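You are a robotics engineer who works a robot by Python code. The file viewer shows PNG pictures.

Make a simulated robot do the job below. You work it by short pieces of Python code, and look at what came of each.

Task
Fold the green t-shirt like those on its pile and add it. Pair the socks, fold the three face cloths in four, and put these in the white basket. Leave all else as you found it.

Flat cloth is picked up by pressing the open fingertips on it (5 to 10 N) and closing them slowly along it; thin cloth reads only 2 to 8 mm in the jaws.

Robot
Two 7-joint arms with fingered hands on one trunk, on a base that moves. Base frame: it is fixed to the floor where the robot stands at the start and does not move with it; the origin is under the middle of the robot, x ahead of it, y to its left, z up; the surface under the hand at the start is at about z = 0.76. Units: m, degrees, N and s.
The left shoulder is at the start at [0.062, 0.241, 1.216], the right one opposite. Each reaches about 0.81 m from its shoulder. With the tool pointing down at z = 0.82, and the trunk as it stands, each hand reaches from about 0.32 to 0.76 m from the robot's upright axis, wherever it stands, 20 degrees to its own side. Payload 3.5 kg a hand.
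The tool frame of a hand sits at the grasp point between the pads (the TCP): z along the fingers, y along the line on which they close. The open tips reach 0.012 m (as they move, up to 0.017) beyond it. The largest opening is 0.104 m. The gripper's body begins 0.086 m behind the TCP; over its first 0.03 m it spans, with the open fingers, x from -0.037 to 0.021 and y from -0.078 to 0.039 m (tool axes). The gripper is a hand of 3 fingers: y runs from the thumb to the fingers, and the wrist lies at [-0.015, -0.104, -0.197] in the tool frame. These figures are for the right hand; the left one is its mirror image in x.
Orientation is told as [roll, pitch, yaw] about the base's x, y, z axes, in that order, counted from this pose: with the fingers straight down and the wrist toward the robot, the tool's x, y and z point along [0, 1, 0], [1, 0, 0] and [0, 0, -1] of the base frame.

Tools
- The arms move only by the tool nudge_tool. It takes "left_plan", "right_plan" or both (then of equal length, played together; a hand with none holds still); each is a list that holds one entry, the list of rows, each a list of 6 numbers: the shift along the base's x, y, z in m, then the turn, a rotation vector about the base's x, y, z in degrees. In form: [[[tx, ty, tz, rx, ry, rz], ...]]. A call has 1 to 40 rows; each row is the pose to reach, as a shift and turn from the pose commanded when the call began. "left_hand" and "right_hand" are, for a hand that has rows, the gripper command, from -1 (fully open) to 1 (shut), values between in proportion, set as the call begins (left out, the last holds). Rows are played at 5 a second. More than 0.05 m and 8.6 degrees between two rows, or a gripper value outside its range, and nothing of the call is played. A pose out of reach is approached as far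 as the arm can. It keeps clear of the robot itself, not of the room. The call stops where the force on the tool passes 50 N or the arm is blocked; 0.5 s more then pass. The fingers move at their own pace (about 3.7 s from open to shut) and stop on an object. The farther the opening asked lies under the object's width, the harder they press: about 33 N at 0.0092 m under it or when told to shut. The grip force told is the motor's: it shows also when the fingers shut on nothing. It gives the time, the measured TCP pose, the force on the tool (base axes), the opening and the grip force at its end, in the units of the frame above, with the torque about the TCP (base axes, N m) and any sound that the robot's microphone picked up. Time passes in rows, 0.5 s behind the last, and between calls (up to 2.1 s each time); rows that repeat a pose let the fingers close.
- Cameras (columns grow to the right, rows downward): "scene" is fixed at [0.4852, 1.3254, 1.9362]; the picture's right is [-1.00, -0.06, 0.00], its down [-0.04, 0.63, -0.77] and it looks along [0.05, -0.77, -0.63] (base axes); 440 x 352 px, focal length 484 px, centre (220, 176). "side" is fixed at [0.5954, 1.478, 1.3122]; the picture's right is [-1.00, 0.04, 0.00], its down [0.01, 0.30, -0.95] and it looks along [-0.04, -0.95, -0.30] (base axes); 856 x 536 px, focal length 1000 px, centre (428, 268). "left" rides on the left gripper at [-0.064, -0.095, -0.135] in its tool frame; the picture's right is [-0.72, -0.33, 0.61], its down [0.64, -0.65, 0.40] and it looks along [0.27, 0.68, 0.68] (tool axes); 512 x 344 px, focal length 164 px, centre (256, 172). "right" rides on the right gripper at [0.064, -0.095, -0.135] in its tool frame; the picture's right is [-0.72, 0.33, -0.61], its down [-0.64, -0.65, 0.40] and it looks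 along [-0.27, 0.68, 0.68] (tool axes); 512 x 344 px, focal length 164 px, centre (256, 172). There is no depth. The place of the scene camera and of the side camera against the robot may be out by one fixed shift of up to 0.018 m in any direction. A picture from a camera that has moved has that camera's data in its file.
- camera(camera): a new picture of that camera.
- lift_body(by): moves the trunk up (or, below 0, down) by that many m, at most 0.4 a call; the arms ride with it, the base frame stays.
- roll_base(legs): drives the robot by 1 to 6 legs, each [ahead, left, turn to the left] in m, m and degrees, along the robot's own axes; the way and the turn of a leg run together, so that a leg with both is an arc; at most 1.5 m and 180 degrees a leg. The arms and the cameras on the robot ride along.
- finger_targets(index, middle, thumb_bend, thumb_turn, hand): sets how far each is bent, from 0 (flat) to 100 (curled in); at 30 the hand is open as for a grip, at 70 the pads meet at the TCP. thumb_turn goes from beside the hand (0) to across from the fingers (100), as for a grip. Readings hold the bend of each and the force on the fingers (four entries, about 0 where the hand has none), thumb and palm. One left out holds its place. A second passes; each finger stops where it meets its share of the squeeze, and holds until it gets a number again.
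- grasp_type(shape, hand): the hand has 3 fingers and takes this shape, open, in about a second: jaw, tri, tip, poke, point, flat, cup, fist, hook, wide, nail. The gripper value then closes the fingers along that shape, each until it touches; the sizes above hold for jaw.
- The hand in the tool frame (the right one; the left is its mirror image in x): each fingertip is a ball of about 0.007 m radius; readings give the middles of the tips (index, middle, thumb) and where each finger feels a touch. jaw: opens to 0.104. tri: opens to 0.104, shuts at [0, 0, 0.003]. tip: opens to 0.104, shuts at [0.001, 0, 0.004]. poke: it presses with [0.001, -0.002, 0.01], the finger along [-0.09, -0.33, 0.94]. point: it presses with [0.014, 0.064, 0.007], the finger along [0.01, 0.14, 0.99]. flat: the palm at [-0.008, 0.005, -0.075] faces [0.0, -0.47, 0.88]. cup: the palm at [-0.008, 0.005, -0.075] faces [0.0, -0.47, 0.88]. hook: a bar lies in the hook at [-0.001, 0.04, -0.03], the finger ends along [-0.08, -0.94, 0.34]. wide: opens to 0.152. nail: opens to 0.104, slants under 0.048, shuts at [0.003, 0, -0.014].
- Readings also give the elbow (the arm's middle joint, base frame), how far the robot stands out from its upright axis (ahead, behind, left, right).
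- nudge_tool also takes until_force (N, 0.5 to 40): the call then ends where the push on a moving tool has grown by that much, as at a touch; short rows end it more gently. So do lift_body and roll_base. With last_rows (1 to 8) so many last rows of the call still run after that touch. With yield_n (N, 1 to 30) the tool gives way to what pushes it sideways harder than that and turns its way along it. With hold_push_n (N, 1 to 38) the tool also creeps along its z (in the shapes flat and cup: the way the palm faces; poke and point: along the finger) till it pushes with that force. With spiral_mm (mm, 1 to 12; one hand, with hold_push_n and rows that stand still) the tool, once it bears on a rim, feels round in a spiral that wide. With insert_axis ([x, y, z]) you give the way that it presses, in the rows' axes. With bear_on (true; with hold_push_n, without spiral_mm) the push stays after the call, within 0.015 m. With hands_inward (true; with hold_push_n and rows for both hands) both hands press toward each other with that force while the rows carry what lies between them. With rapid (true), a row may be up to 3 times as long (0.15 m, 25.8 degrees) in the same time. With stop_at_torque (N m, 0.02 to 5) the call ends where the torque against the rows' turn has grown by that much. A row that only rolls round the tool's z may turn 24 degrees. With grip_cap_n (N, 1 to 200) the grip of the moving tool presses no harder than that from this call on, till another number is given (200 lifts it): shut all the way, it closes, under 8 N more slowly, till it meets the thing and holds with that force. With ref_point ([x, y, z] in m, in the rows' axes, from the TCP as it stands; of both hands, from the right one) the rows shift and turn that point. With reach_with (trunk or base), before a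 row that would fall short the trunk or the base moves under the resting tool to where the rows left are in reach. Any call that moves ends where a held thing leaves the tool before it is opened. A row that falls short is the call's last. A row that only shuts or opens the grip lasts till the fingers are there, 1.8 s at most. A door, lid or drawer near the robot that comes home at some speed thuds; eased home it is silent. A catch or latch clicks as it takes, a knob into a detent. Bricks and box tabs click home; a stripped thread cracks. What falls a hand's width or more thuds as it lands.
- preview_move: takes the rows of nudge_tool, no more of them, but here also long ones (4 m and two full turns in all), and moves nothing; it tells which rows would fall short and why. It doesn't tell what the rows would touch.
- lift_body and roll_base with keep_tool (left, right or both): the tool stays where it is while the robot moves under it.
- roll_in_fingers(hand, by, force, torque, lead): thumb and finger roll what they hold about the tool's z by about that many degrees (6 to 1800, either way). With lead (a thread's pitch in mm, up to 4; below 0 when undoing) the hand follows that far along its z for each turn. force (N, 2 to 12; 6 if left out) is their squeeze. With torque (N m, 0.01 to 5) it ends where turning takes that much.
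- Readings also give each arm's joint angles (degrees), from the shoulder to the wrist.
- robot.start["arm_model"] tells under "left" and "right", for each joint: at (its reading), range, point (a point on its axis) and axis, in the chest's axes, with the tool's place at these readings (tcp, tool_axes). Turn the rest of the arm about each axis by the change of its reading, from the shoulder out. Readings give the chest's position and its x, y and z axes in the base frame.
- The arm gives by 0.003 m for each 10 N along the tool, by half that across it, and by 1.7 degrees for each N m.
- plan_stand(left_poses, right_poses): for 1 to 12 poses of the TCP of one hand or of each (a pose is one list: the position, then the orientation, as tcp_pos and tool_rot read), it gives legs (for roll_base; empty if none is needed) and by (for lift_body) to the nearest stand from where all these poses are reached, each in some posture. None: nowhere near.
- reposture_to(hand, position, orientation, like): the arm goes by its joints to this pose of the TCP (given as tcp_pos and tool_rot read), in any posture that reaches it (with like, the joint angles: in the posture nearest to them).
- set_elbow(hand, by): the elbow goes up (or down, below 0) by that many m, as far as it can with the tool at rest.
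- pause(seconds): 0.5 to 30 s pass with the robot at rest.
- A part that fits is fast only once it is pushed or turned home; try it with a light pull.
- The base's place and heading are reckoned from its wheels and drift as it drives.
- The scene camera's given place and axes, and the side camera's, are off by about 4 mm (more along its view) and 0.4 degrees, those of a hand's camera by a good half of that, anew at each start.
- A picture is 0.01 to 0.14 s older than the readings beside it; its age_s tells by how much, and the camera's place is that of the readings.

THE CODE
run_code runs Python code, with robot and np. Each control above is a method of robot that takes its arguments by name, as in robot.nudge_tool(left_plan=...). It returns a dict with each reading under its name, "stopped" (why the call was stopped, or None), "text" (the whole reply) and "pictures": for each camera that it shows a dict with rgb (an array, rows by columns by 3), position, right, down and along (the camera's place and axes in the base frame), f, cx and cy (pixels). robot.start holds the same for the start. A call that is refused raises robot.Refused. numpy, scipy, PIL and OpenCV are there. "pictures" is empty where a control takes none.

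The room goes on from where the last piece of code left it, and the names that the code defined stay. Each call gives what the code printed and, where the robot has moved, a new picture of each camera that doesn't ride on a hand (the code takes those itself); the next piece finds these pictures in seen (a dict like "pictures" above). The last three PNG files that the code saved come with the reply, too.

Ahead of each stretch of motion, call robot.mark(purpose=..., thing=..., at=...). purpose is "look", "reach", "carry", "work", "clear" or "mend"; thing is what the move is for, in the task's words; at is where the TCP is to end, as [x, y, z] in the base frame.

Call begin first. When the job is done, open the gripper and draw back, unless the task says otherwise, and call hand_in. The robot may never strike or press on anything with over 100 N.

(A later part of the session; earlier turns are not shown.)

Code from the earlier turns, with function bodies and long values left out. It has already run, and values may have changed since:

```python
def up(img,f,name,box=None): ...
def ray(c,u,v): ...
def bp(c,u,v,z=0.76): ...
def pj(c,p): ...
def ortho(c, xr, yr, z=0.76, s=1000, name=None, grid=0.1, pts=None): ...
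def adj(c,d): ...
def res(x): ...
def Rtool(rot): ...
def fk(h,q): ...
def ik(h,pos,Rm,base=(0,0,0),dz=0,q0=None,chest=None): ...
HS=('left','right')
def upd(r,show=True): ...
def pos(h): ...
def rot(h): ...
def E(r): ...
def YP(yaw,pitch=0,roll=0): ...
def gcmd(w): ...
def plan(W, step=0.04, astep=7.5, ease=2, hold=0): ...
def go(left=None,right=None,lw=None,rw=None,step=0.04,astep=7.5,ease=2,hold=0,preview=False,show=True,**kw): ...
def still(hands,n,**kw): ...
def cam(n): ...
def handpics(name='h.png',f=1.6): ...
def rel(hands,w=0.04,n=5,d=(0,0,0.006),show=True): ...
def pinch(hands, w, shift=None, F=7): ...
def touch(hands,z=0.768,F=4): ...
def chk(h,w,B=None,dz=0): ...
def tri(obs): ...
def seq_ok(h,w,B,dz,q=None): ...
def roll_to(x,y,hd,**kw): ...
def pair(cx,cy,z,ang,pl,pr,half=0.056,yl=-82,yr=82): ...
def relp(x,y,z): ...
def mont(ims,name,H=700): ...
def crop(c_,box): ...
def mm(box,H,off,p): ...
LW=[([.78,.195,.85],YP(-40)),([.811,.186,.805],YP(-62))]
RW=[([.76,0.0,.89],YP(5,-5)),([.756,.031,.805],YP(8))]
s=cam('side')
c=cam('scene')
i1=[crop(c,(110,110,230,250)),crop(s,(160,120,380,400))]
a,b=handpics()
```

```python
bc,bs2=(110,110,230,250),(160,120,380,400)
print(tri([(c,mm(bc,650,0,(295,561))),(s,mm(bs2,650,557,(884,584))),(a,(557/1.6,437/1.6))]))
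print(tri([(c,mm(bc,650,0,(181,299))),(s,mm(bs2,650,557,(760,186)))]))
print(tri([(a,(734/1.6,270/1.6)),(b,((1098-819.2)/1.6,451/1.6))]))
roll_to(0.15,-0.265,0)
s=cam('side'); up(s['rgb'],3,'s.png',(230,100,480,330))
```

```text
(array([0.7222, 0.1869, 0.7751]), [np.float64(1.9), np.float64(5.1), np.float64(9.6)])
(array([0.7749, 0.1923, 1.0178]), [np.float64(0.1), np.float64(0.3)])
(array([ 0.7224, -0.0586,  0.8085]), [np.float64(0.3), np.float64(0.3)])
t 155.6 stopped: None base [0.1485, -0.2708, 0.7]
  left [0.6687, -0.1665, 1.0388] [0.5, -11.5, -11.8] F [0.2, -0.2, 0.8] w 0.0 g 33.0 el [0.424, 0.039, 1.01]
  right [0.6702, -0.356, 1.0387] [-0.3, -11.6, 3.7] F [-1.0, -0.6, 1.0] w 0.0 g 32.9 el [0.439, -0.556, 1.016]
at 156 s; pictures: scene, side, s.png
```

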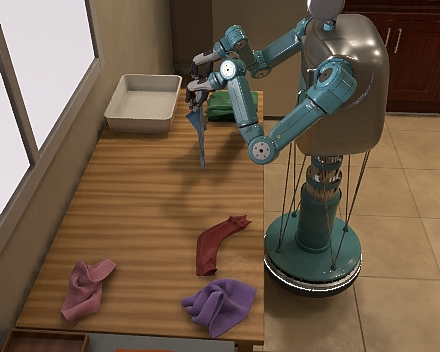

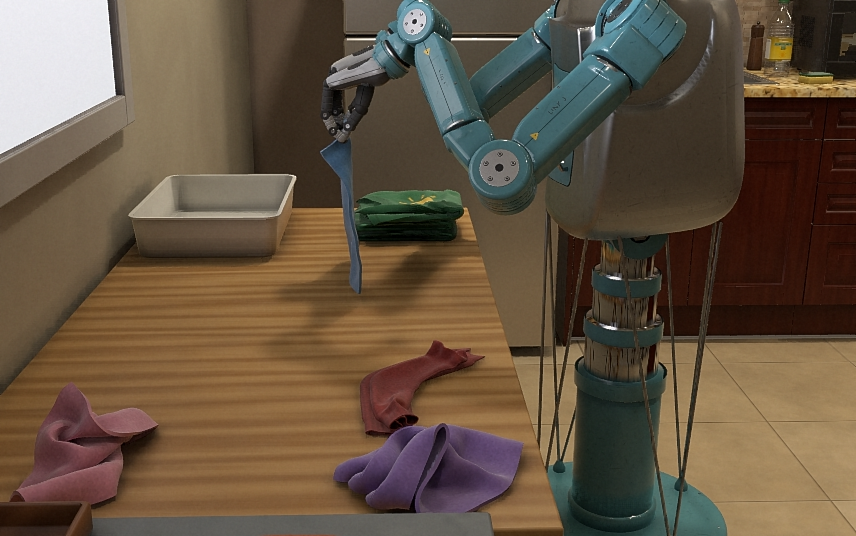

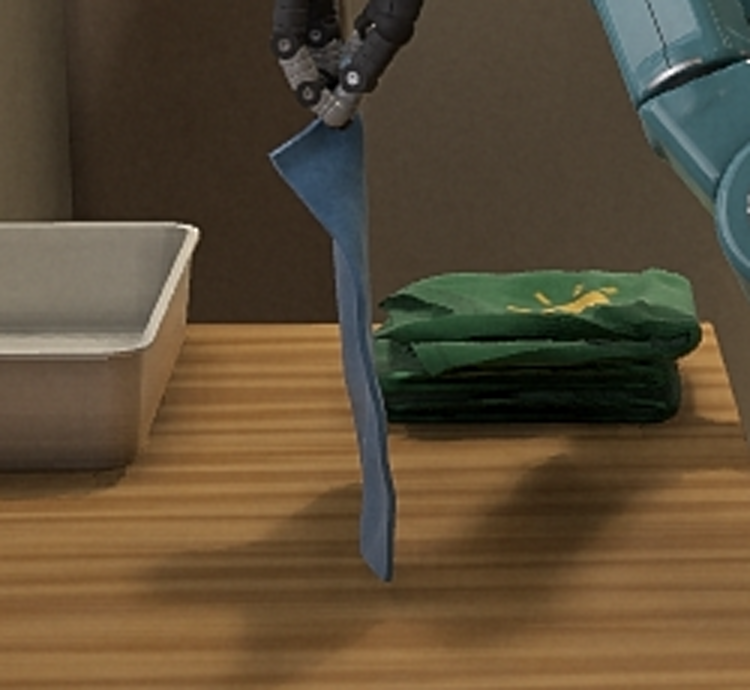

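```python
robot.mark(purpose='work',thing='blue face cloth',at=[0.605,-0.353,0.785])
yl,yr=-0.166,-0.353
LW=[([.618,yl,1.036],YP(-8,-15)),([.628,yl,1.012],YP(-5,-13)),([.675,yl,.972],YP(0,-8)),([.735,yl,.915],YP(5,-3)),([.762,yl,.882],YP(8,0))]
RW=[([.618,yr,1.014],YP(3,-15)),([.628,yr,.990],YP(3,-13)),([.675,yr,.950],YP(3,-8)),([.73,yr,.897],YP(3,-3)),([.752,yr,.868],YP(3,0))]
go(left=LW,right=RW,step=0.02,preview=True)
go(left=LW,right=RW,step=0.02)
a,b=handpics()
s=cam('side'); c=cam('scene'); up(s['rgb'],4,'s.png',(240,160,470,330))
ortho(c,(0.5,0.85),(-0.45,-0.05),z=0.766,s=2000,name='o1.png',grid=0.05)
```

```text
16 rows every row is in reach
left fingertips at the last pose, as now bent (base frame): [[0.764, -0.171, 0.878], [0.756, -0.155, 0.881], [0.757, -0.164, 0.879]]
right fingertips at the last pose, as now bent (base frame): [[0.756, -0.345, 0.863], [0.755, -0.362, 0.865], [0.744, -0.352, 0.864]]
t 159.4 stopped: None base [0.1486, -0.2706, 0.7]
  left [0.762, -0.1637, 0.8814] [-0.2, 0.0, 8.1] F [0.0, -0.2, 0.3] w 0.0 g 33.1 el [0.435, -0.006, 1.011]
  right [0.7521, -0.3514, 0.8676] [-0.3, -0.1, 2.9] F [-0.4, 0.2, 0.1] w 0.0 g 32.7 el [0.431, -0.537, 1.004]
   ["left joints allow a turn about the tool's z of: [90.0, -70.0]", "right joints allow a turn about the tool's z of: [50.0, -90.0]"]
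at 159 s; pictures: scene, side, h.png, s.png, o1.png
```

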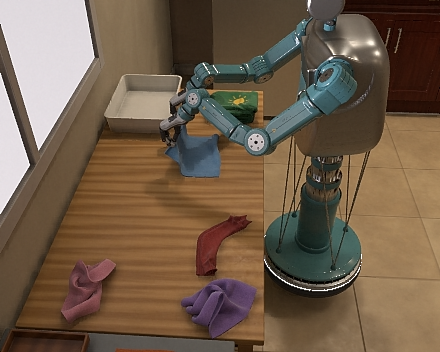

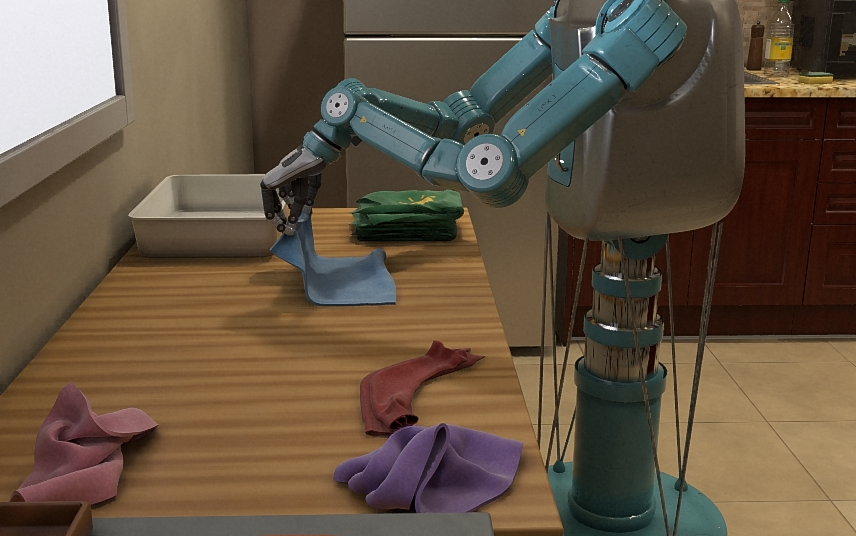

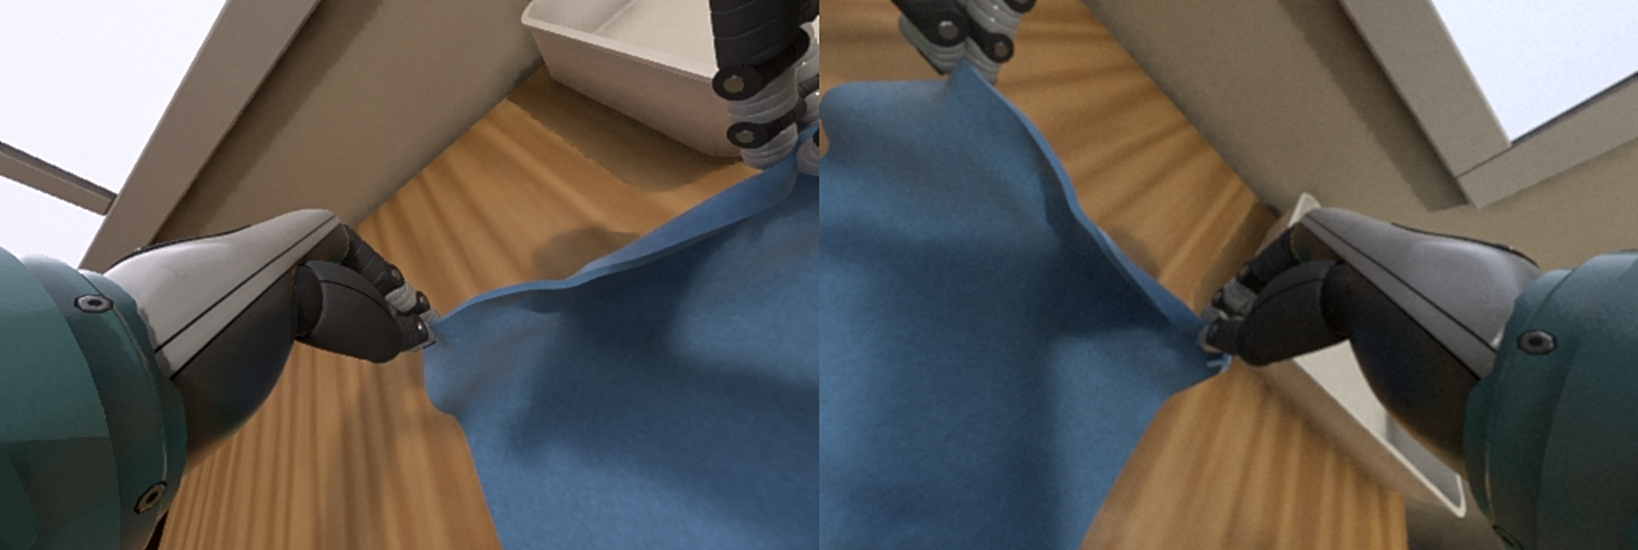

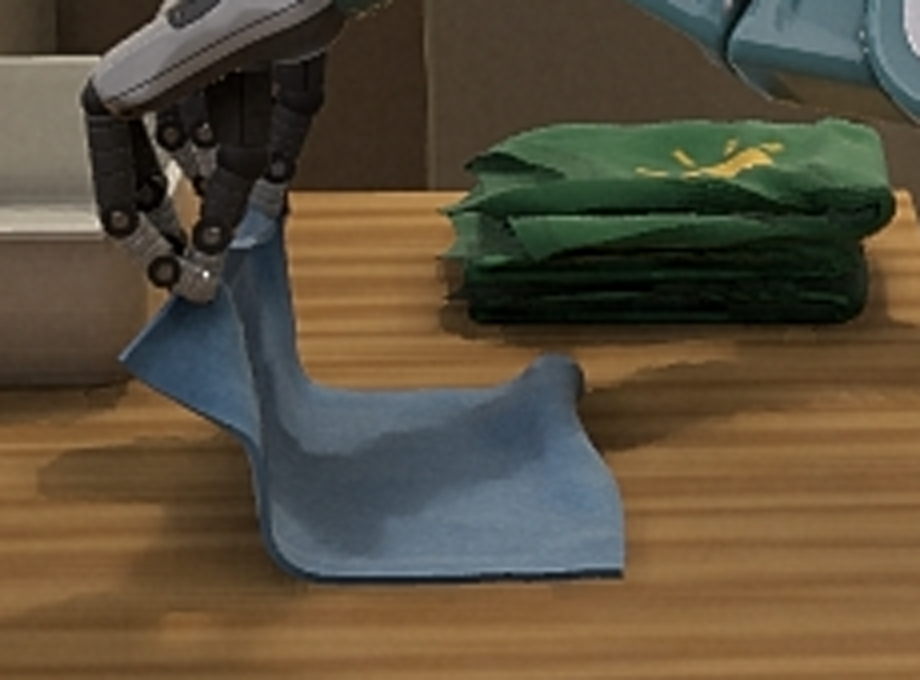

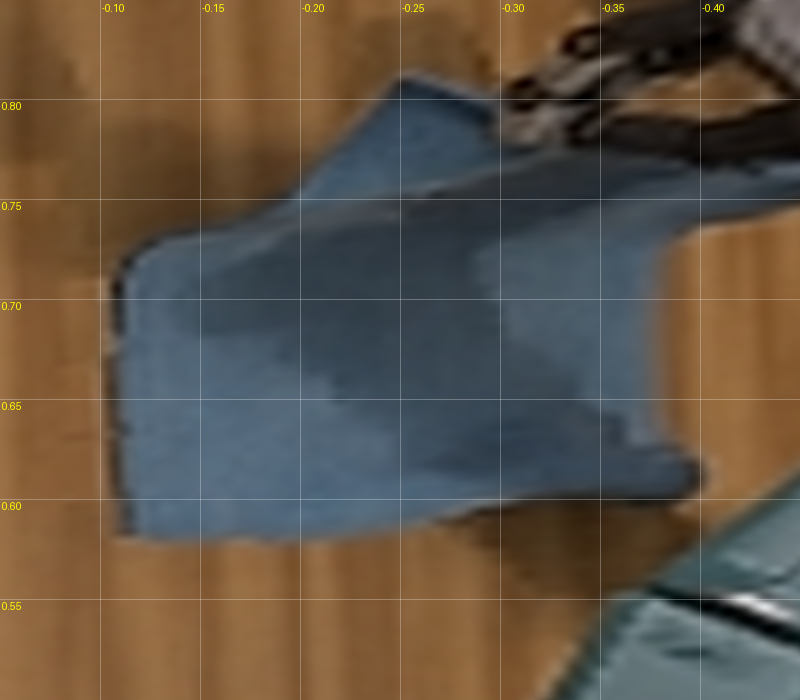

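```python
robot.mark(purpose='mend',thing='blue face cloth',at=[0.575,-0.343,1.012])
yl,yr=-0.155,-0.343
LW=[([.68,-.16,.975],YP(2,-8)),([.58,yl,1.034],YP(-5,-18))]
RW=[([.68,-.348,.957],YP(3,-8)),([.58,yr,1.014],YP(3,-18))]
go(left=LW,right=RW,step=0.02,preview=True)
go(left=LW,right=RW,step=0.02,ease=3)
a,b=handpics()
s=cam('side'); c=cam('scene'); mont([crop(s,(300,120,480,320)),crop(c,(170,90,260,190))],'m.png',800)
```

```text
14 rows left hand would fall short: row 14 (row 14: joint 4 at its end (1 is at the shoulder); short by 0.003 m and 0.0 degrees; the last pose is in reach with the trunk moved by 0.05 m; with reach_with the robot looks for a place from which the rows are in reach)
left fingertips at the last pose, as now bent (base frame): [[0.581, -0.163, 1.031], [0.577, -0.145, 1.031], [0.577, -0.153, 1.03]]
right fingertips at the last pose, as now bent (base frame): [[0.585, -0.337, 1.011], [0.583, -0.354, 1.012], [0.573, -0.343, 1.008]]
t 162.9 stopped: None base [0.1486, -0.2706, 0.7]
  left [0.5826, -0.1554, 1.0332] [0.2, -17.6, -4.8] F [0.7, 0.4, 0.2] w 0.0 g 32.3 el [0.397, 0.075, 0.999]
  right [0.5798, -0.3424, 1.0149] [0.0, -17.8, 3.1] F [-1.5, -1.3, 1.1] w 0.0 g 32.9 el [0.398, -0.571, 0.982]
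   ['left hand out of reach, approached as far as the arm can: row 15 (row 15: joint 4 at its end (1 is at the shoulder); short by 0.003 m and 0.0 degrees)', "left joints allow a turn about the tool's z of: [0.0, 0.0]", "right joints allow a turn about the tool's z of: [20.0, -270.0]"]
at 164 s; pictures: scene, side, h.png, m.png
```

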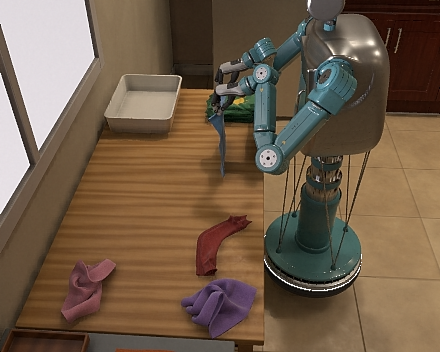

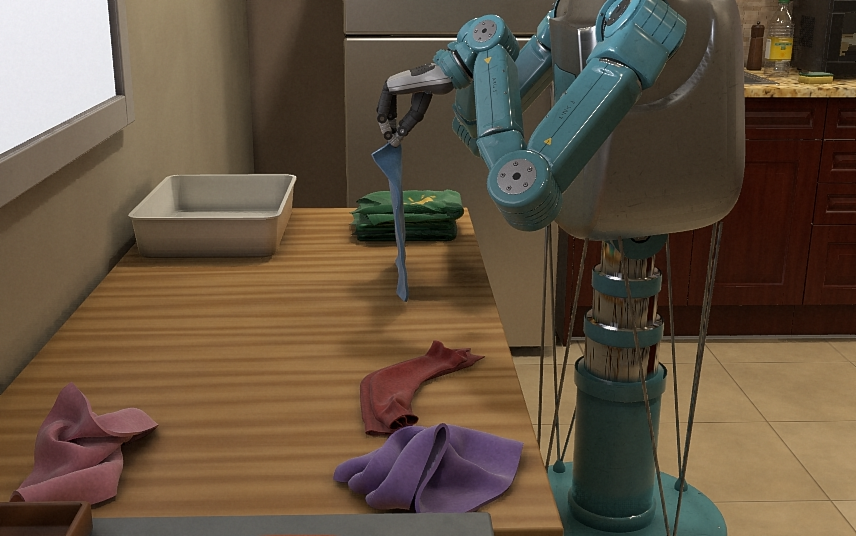

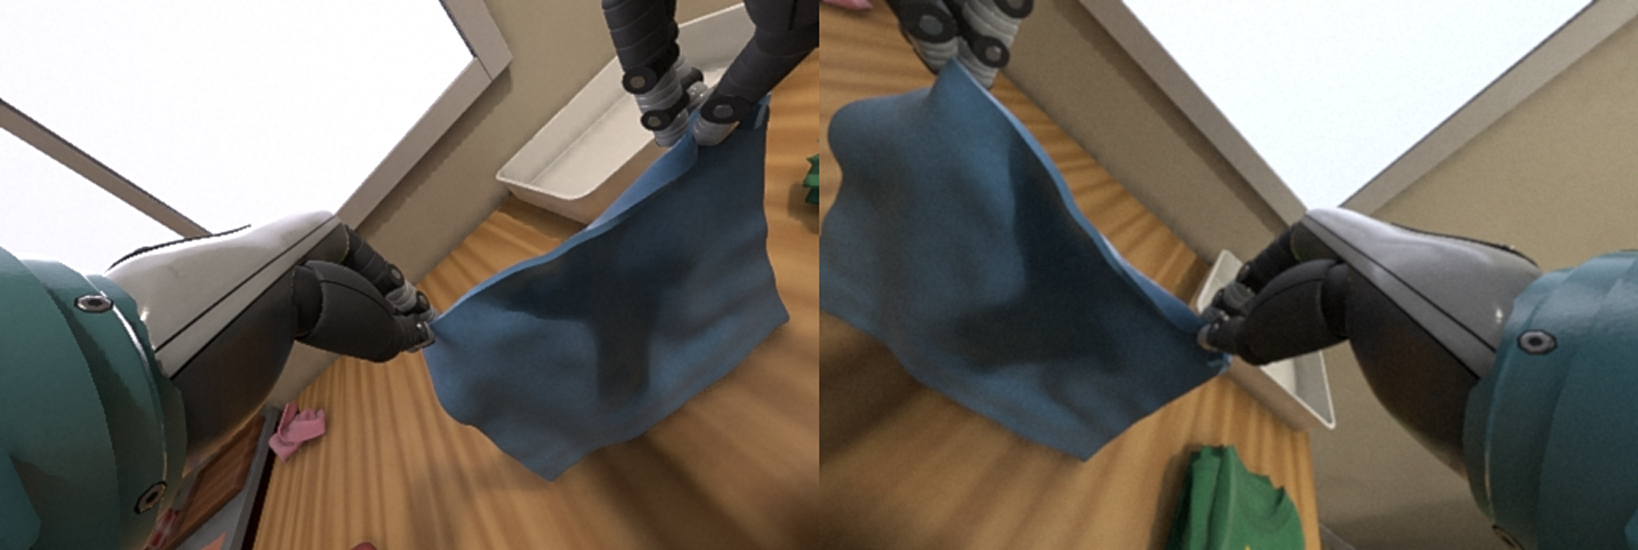

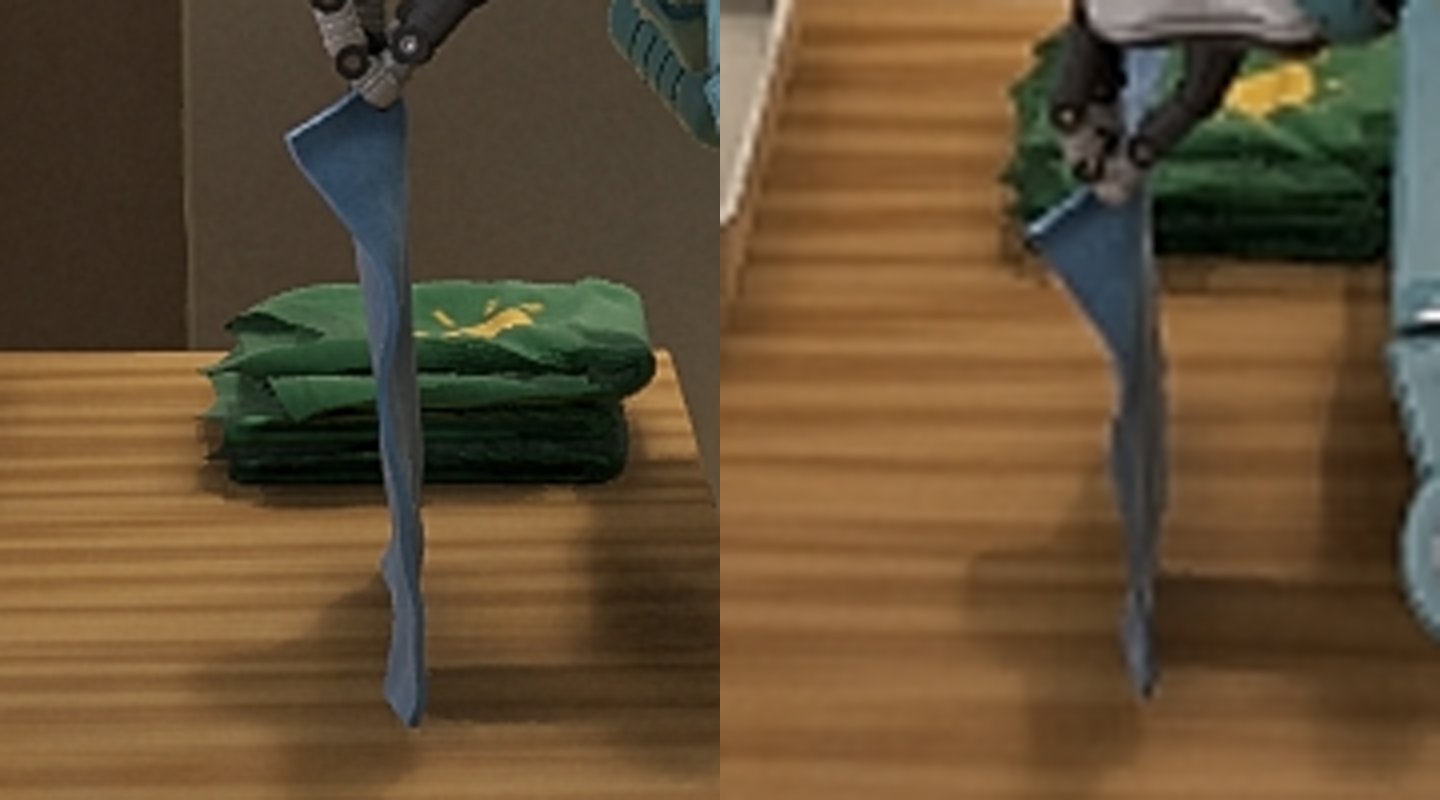

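```python
print(tri([(c,mm((170,90,260,190),800,720,(1148,697))),(s,mm((300,120,480,320),800,0,(416,726))),(a,(553/1.6,481/1.6))]))
print(tri([(a,(789/1.6,320/1.6)),(b,((1086-819.2)/1.6,461/1.6))]))
LW=[([.615,yl,1.017],YP(-3,-16)),([.65,yl,1.002],YP(0,-13)),([.70,yl,.965],YP(3,-8)),([.765,yl,.895],YP(8,0))]
RW=[([.615,yr,.997],YP(3,-16)),([.65,yr,.982],YP(3,-13)),([.697,yr,.947],YP(3,-8)),([.755,yr,.88],YP(3,0))]
go(left=LW,right=RW,step=0.018)
a,b=handpics()
s=cam('side'); c=cam('scene'); up(s['rgb'],4,'s.png',(240,160,470,330))
ortho(c,(0.5,0.85),(-0.45,-0.05),z=0.766,s=2000,name='o1.png',grid=0.05)
```

```text
(array([ 0.5665, -0.1083,  0.7707]), [np.float64(0.7), np.float64(0.1), np.float64(2.0)])
(array([ 0.5683, -0.3684,  0.7855]), [np.float64(0.4), np.float64(0.2)])
t 168.9 stopped: None base [0.1486, -0.2706, 0.7]
  left [0.7652, -0.1559, 0.8958] [-0.2, -0.3, 7.6] F [0.2, 0.1, 0.9] w 0.0 g 33.6 el [0.442, 0.009, 1.022]
  right [0.7554, -0.3431, 0.8801] [0.2, -0.2, 2.8] F [-0.5, 0.0, 0.3] w 0.0 g 33.2 el [0.439, -0.535, 1.013]
   ["left joints allow a turn about the tool's z of: [90.0, -70.0]", "right joints allow a turn about the tool's z of: [50.0, -90.0]"]
at 169 s; pictures: scene, side, h.png, s.png, o1.png
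```

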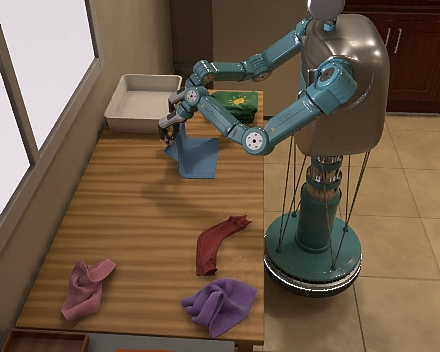

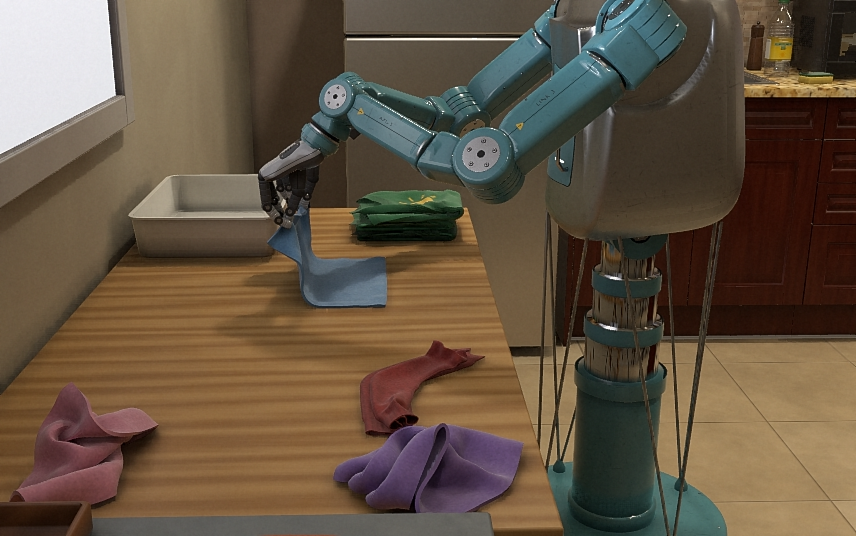

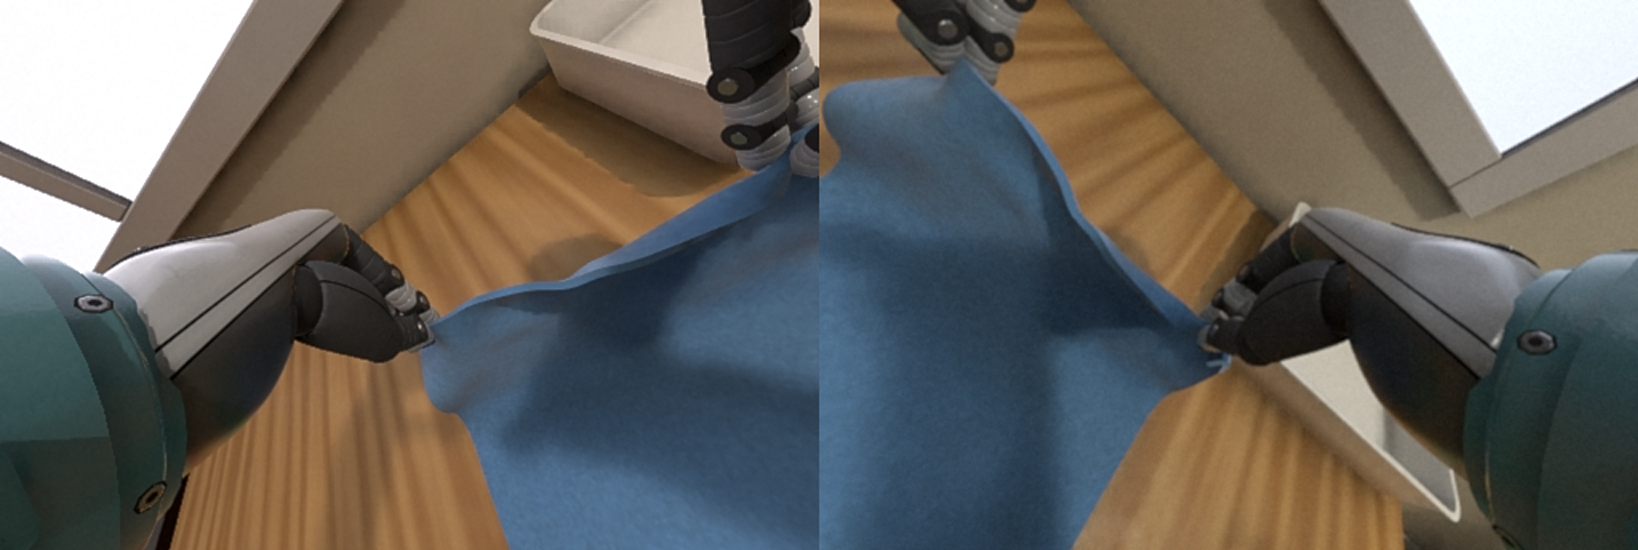

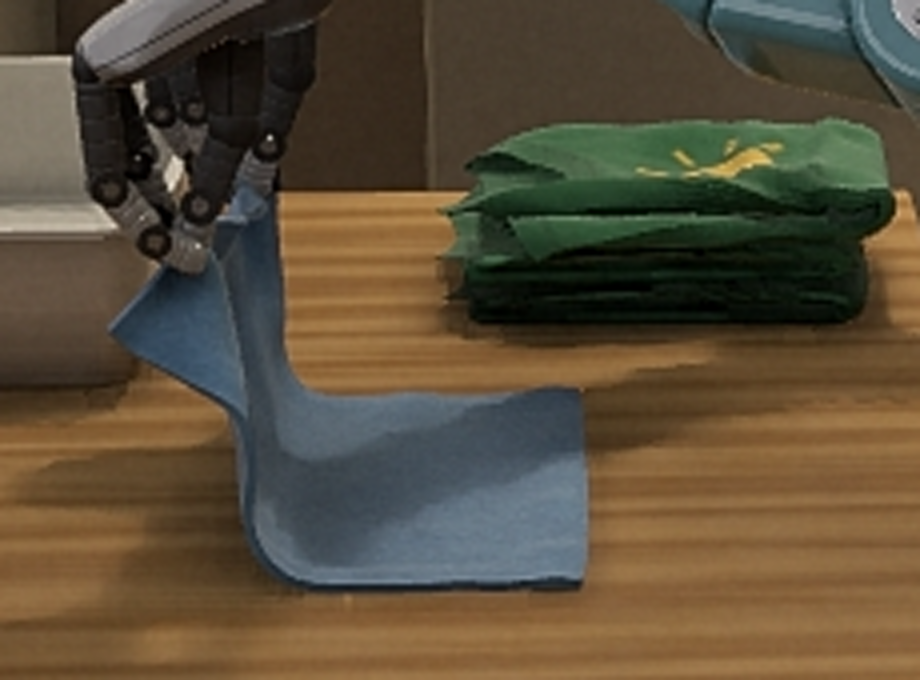

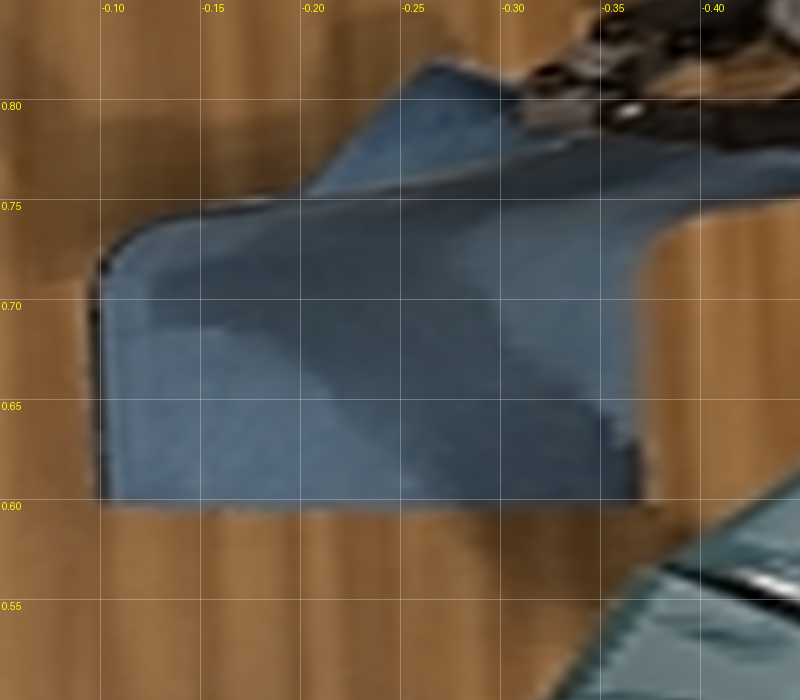

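```python
robot.mark(purpose='work',thing='blue face cloth',at=[0.618,-0.343,0.786])
LW=[([.715,yl,.888],YP(8,-6)),([.655,yl,.858],YP(8,-14)),([.612,yl,.812],YP(8,-22)),([.601,yl,.786],YP(8,-25))]
RW=[([.715,yr,.874],YP(3,-6)),([.665,yr,.85],YP(3,-14)),([.627,yr,.81],YP(3,-22)),([.617,yr,.786],YP(3,-25))]
go(left=LW,right=RW,step=0.018)
a,b=handpics()
s=cam('side'); c=cam('scene'); up(s['rgb'],4,'s.png',(270,190,500,340))
```

```text
t 172.2 stopped: None base [0.1486, -0.2706, 0.7]
  left [0.6004, -0.1547, 0.7859] [-0.3, -24.7, 8.4] F [1.3, 0.5, 0.6] w 0.0 g 33.0 el [0.279, 0.075, 0.939]
  right [0.6161, -0.3433, 0.7862] [0.0, -24.7, 3.1] F [-1.8, -1.4, 2.2] w 0.0 g 32.9 el [0.281, -0.598, 0.934]
   ["left joints allow a turn about the tool's z of: [110.0, -60.0]", "right joints allow a turn about the tool's z of: [50.0, -100.0]"]
at 172 s; pictures: scene, side, h.png, s.png
```

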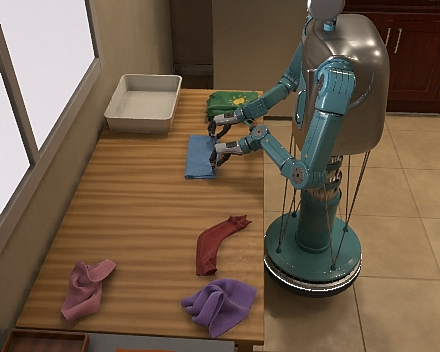

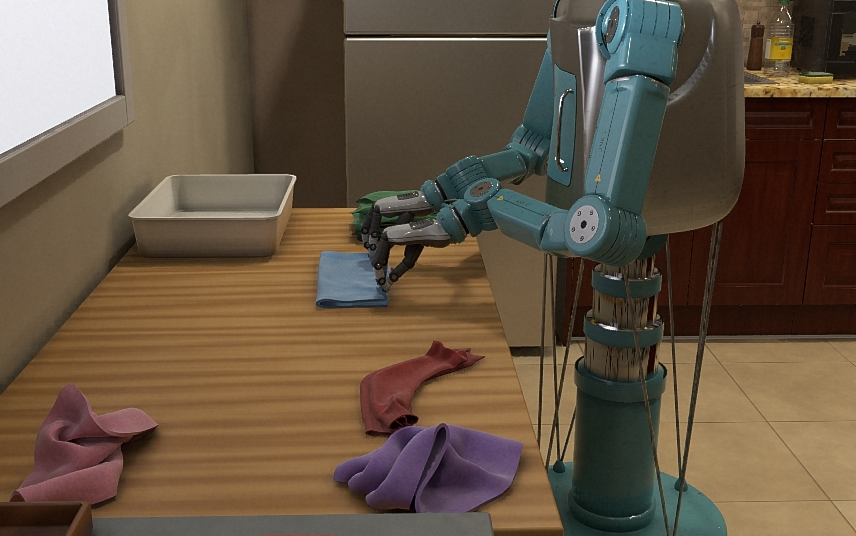

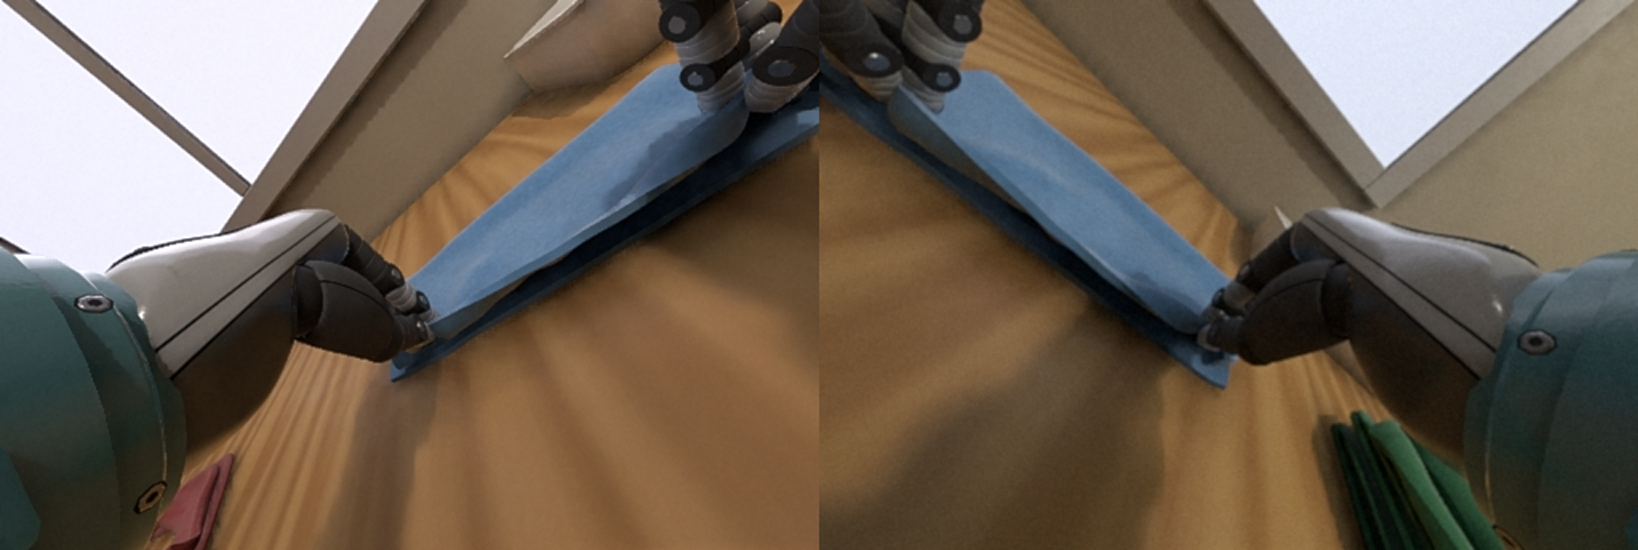

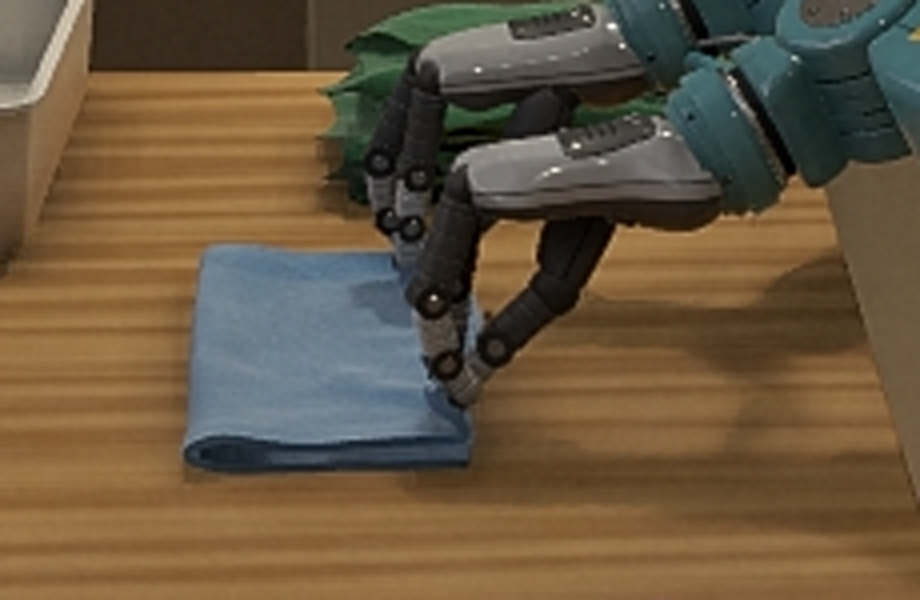

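```python
robot.mark(purpose='clear',thing='blue face cloth',at=[0.585,-0.343,0.80])
rel(HS,0.032,4,d=(-0.014,0,0.007))
robot.mark(purpose='reach',thing='blue face cloth',at=[0.655,-0.113,0.775])
LW=[([.572,-.15,.815],YP(5,-22)),([.61,-.12,.85],YP(-40,-8)),([.655,-.112,.82],YP(-88,0))]
RW=[([.585,-.345,.815],YP(3,-22)),([.57,-.40,.88],YP(3,-14)),([.57,-.50,.91],YP(3,-8))]
go(left=LW,right=RW,preview=True)
go(left=LW,right=RW,lw=0.04,step=0.03)
a,b=handpics()
s=cam('side'); c=cam('scene')
ortho(a,(0.55,0.78),(-0.42,-0.05),z=0.772,s=2500,name='o1.png',grid=0.05,pts=[pos('left')])
ortho(b,(0.55,0.78),(-0.42,-0.05),z=0.772,s=2500,name='o2.png',grid=0.05,pts=[pos('left')])
```

```text
t 173.5 stopped: None base [0.1486, -0.2706, 0.7]
  left [0.5866, -0.1552, 0.7926] [-0.3, -24.7, 8.4] F [1.6, 0.1, -0.4] w 0.0347 g 0.1 el [0.27, 0.078, 0.938]
  right [0.6029, -0.3432, 0.7928] [0.0, -24.8, 3.1] F [-1.9, -1.7, 1.5] w 0.0343 g 0.1 el [0.273, -0.602, 0.933]
   ["left joints allow a turn about the tool's z of: [120.0, -60.0]", "right joints allow a turn about the tool's z of: [50.0, -110.0]"]
16 rows every row is in reach
left fingertips at the last pose, as now bent (base frame): [[0.65, -0.136, 0.816], [0.667, -0.135, 0.816], [0.654, -0.087, 0.817]]
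right fingertips at the last pose, as now bent (base frame): [[0.593, -0.493, 0.909], [0.594, -0.51, 0.909], [0.546, -0.501, 0.904]]
t 177.3 stopped: None base [0.1486, -0.2706, 0.7]
  left [0.655, -0.112, 0.8208] [0.0, -0.1, -88.0] F [0.5, -0.2, 0.7] w 0.0392 g 0.0 el [0.432, 0.132, 1.082]
  right [0.5698, -0.5003, 0.9105] [-0.1, -8.1, 3.2] F [-1.2, -0.2, 0.7] w 0.0343 g 0.1 el [0.271, -0.735, 1.022]
   ["left joints allow a turn about the tool's z of: [70.0, -230.0]", "right joints allow a turn about the tool's z of: [70.0, -250.0]"]
at 177 s; pictures: scene, side, h.png, o1.png, o2.png
```

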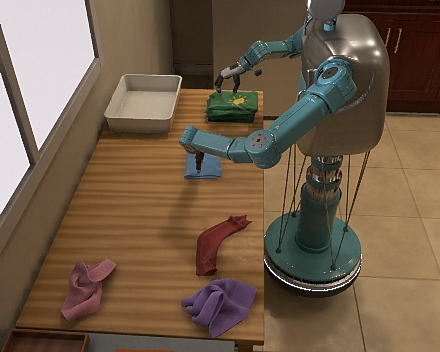

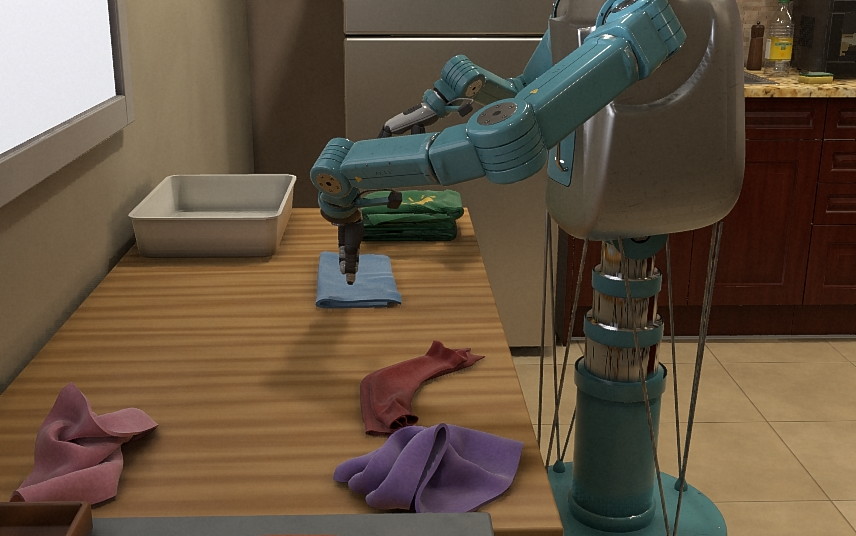

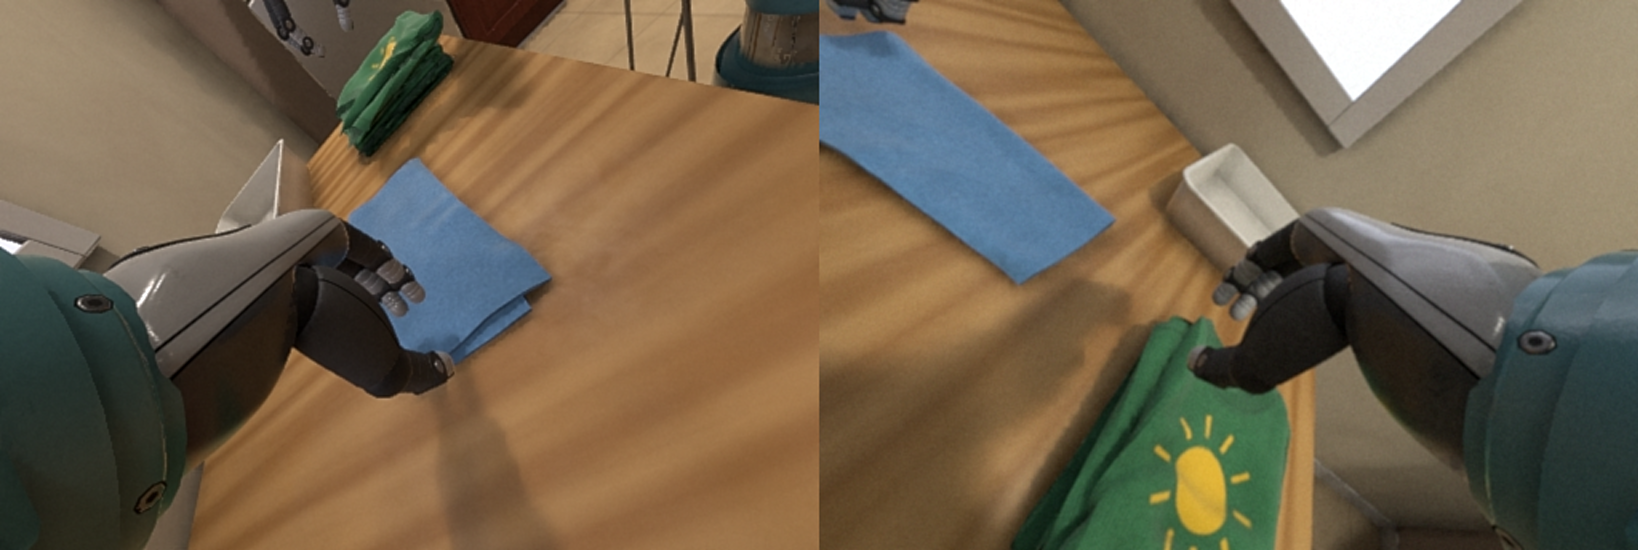

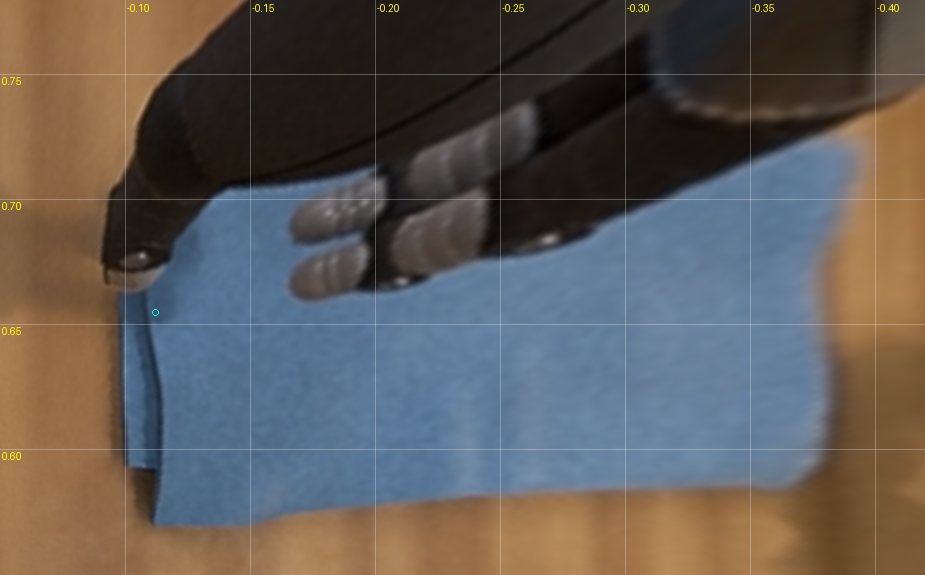

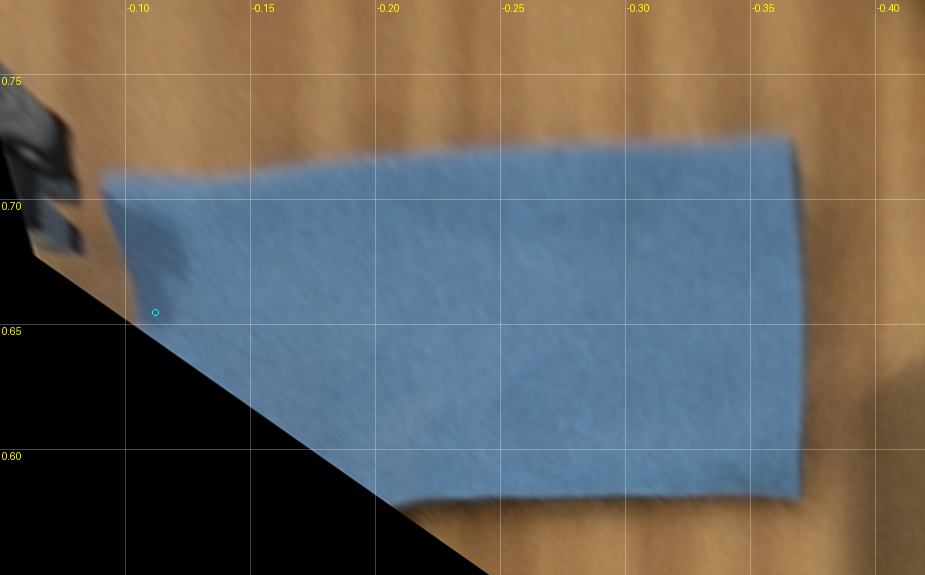

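```python
go(left=[([.647,-.117,.795],None),([.647,-.117,.768],None)],step=0.008,ease=0,until_force=4)
pinch(['left'],0.04,{'left':(0,-0.008,0)},F=8)
robot.mark(purpose='work',thing='blue face cloth',at=[0.652,-0.33,0.797])
go(left=[([.648,-.15,.82],YP(-88,0)),([.649,-.20,.853],YP(-88,3))],step=0.016)
a,b=handpics()
s=cam('side'); c=cam('scene'); up(s['rgb'],5,'s.png',(280,190,450,330))
```

```text
t 180.1 stopped: stopped in row 7 (left hand): the force on the tool changed by as much as was asked; the commanded pose now lies on the row's line, as far along as the tool got base [0.1486, -0.2706, 0.7]
  left [0.6471, -0.1173, 0.7769] [0.0, -0.3, -88.0] F [0.2, -0.1, 2.8] w 0.0399 g 0.0 el [0.427, 0.119, 1.06]
  right [0.5696, -0.5003, 0.9103] [-0.1, -8.1, 3.2] F [-1.4, -0.2, 0.5] w 0.0343 g 0.2 el [0.271, -0.735, 1.022]
   ["left joints allow a turn about the tool's z of: [50.0, -220.0]", "stopped in row 7 (left hand): the force on the tool changed by as much as was asked; the commanded pose now lies on the row's line, as far along as the tool got"]
t 184.3 stopped: None base [0.1486, -0.2706, 0.7]
  left [0.6481, -0.1238, 0.7754] [0.1, -0.1, -87.9] F [0.0, 2.8, 8.7] w 0.0 g 32.9 el [0.429, 0.115, 1.059]
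  right [0.5694, -0.5002, 0.9106] [-0.1, -8.1, 3.2] F [-1.3, -0.3, 0.6] w 0.0343 g 0.1 el [0.271, -0.735, 1.022]
   ["left joints allow a turn about the tool's z of: [50.0, -220.0]"]
t 186.6 stopped: None base [0.1486, -0.2706, 0.7]
  left [0.6478, -0.2006, 0.8494] [-0.1, 2.9, -88.3] F [1.0, 0.2, 0.0] w 0.0 g 32.5 el [0.461, 0.088, 1.086]
  right [0.5698, -0.5002, 0.9104] [-0.1, -8.1, 3.2] F [-1.5, -0.2, 0.8] w 0.0343 g 0.0 el [0.271, -0.735, 1.022]
   ["left joints allow a turn about the tool's z of: [60.0, -210.0]"]
at 187 s; pictures: scene, side, h.png, s.png
```

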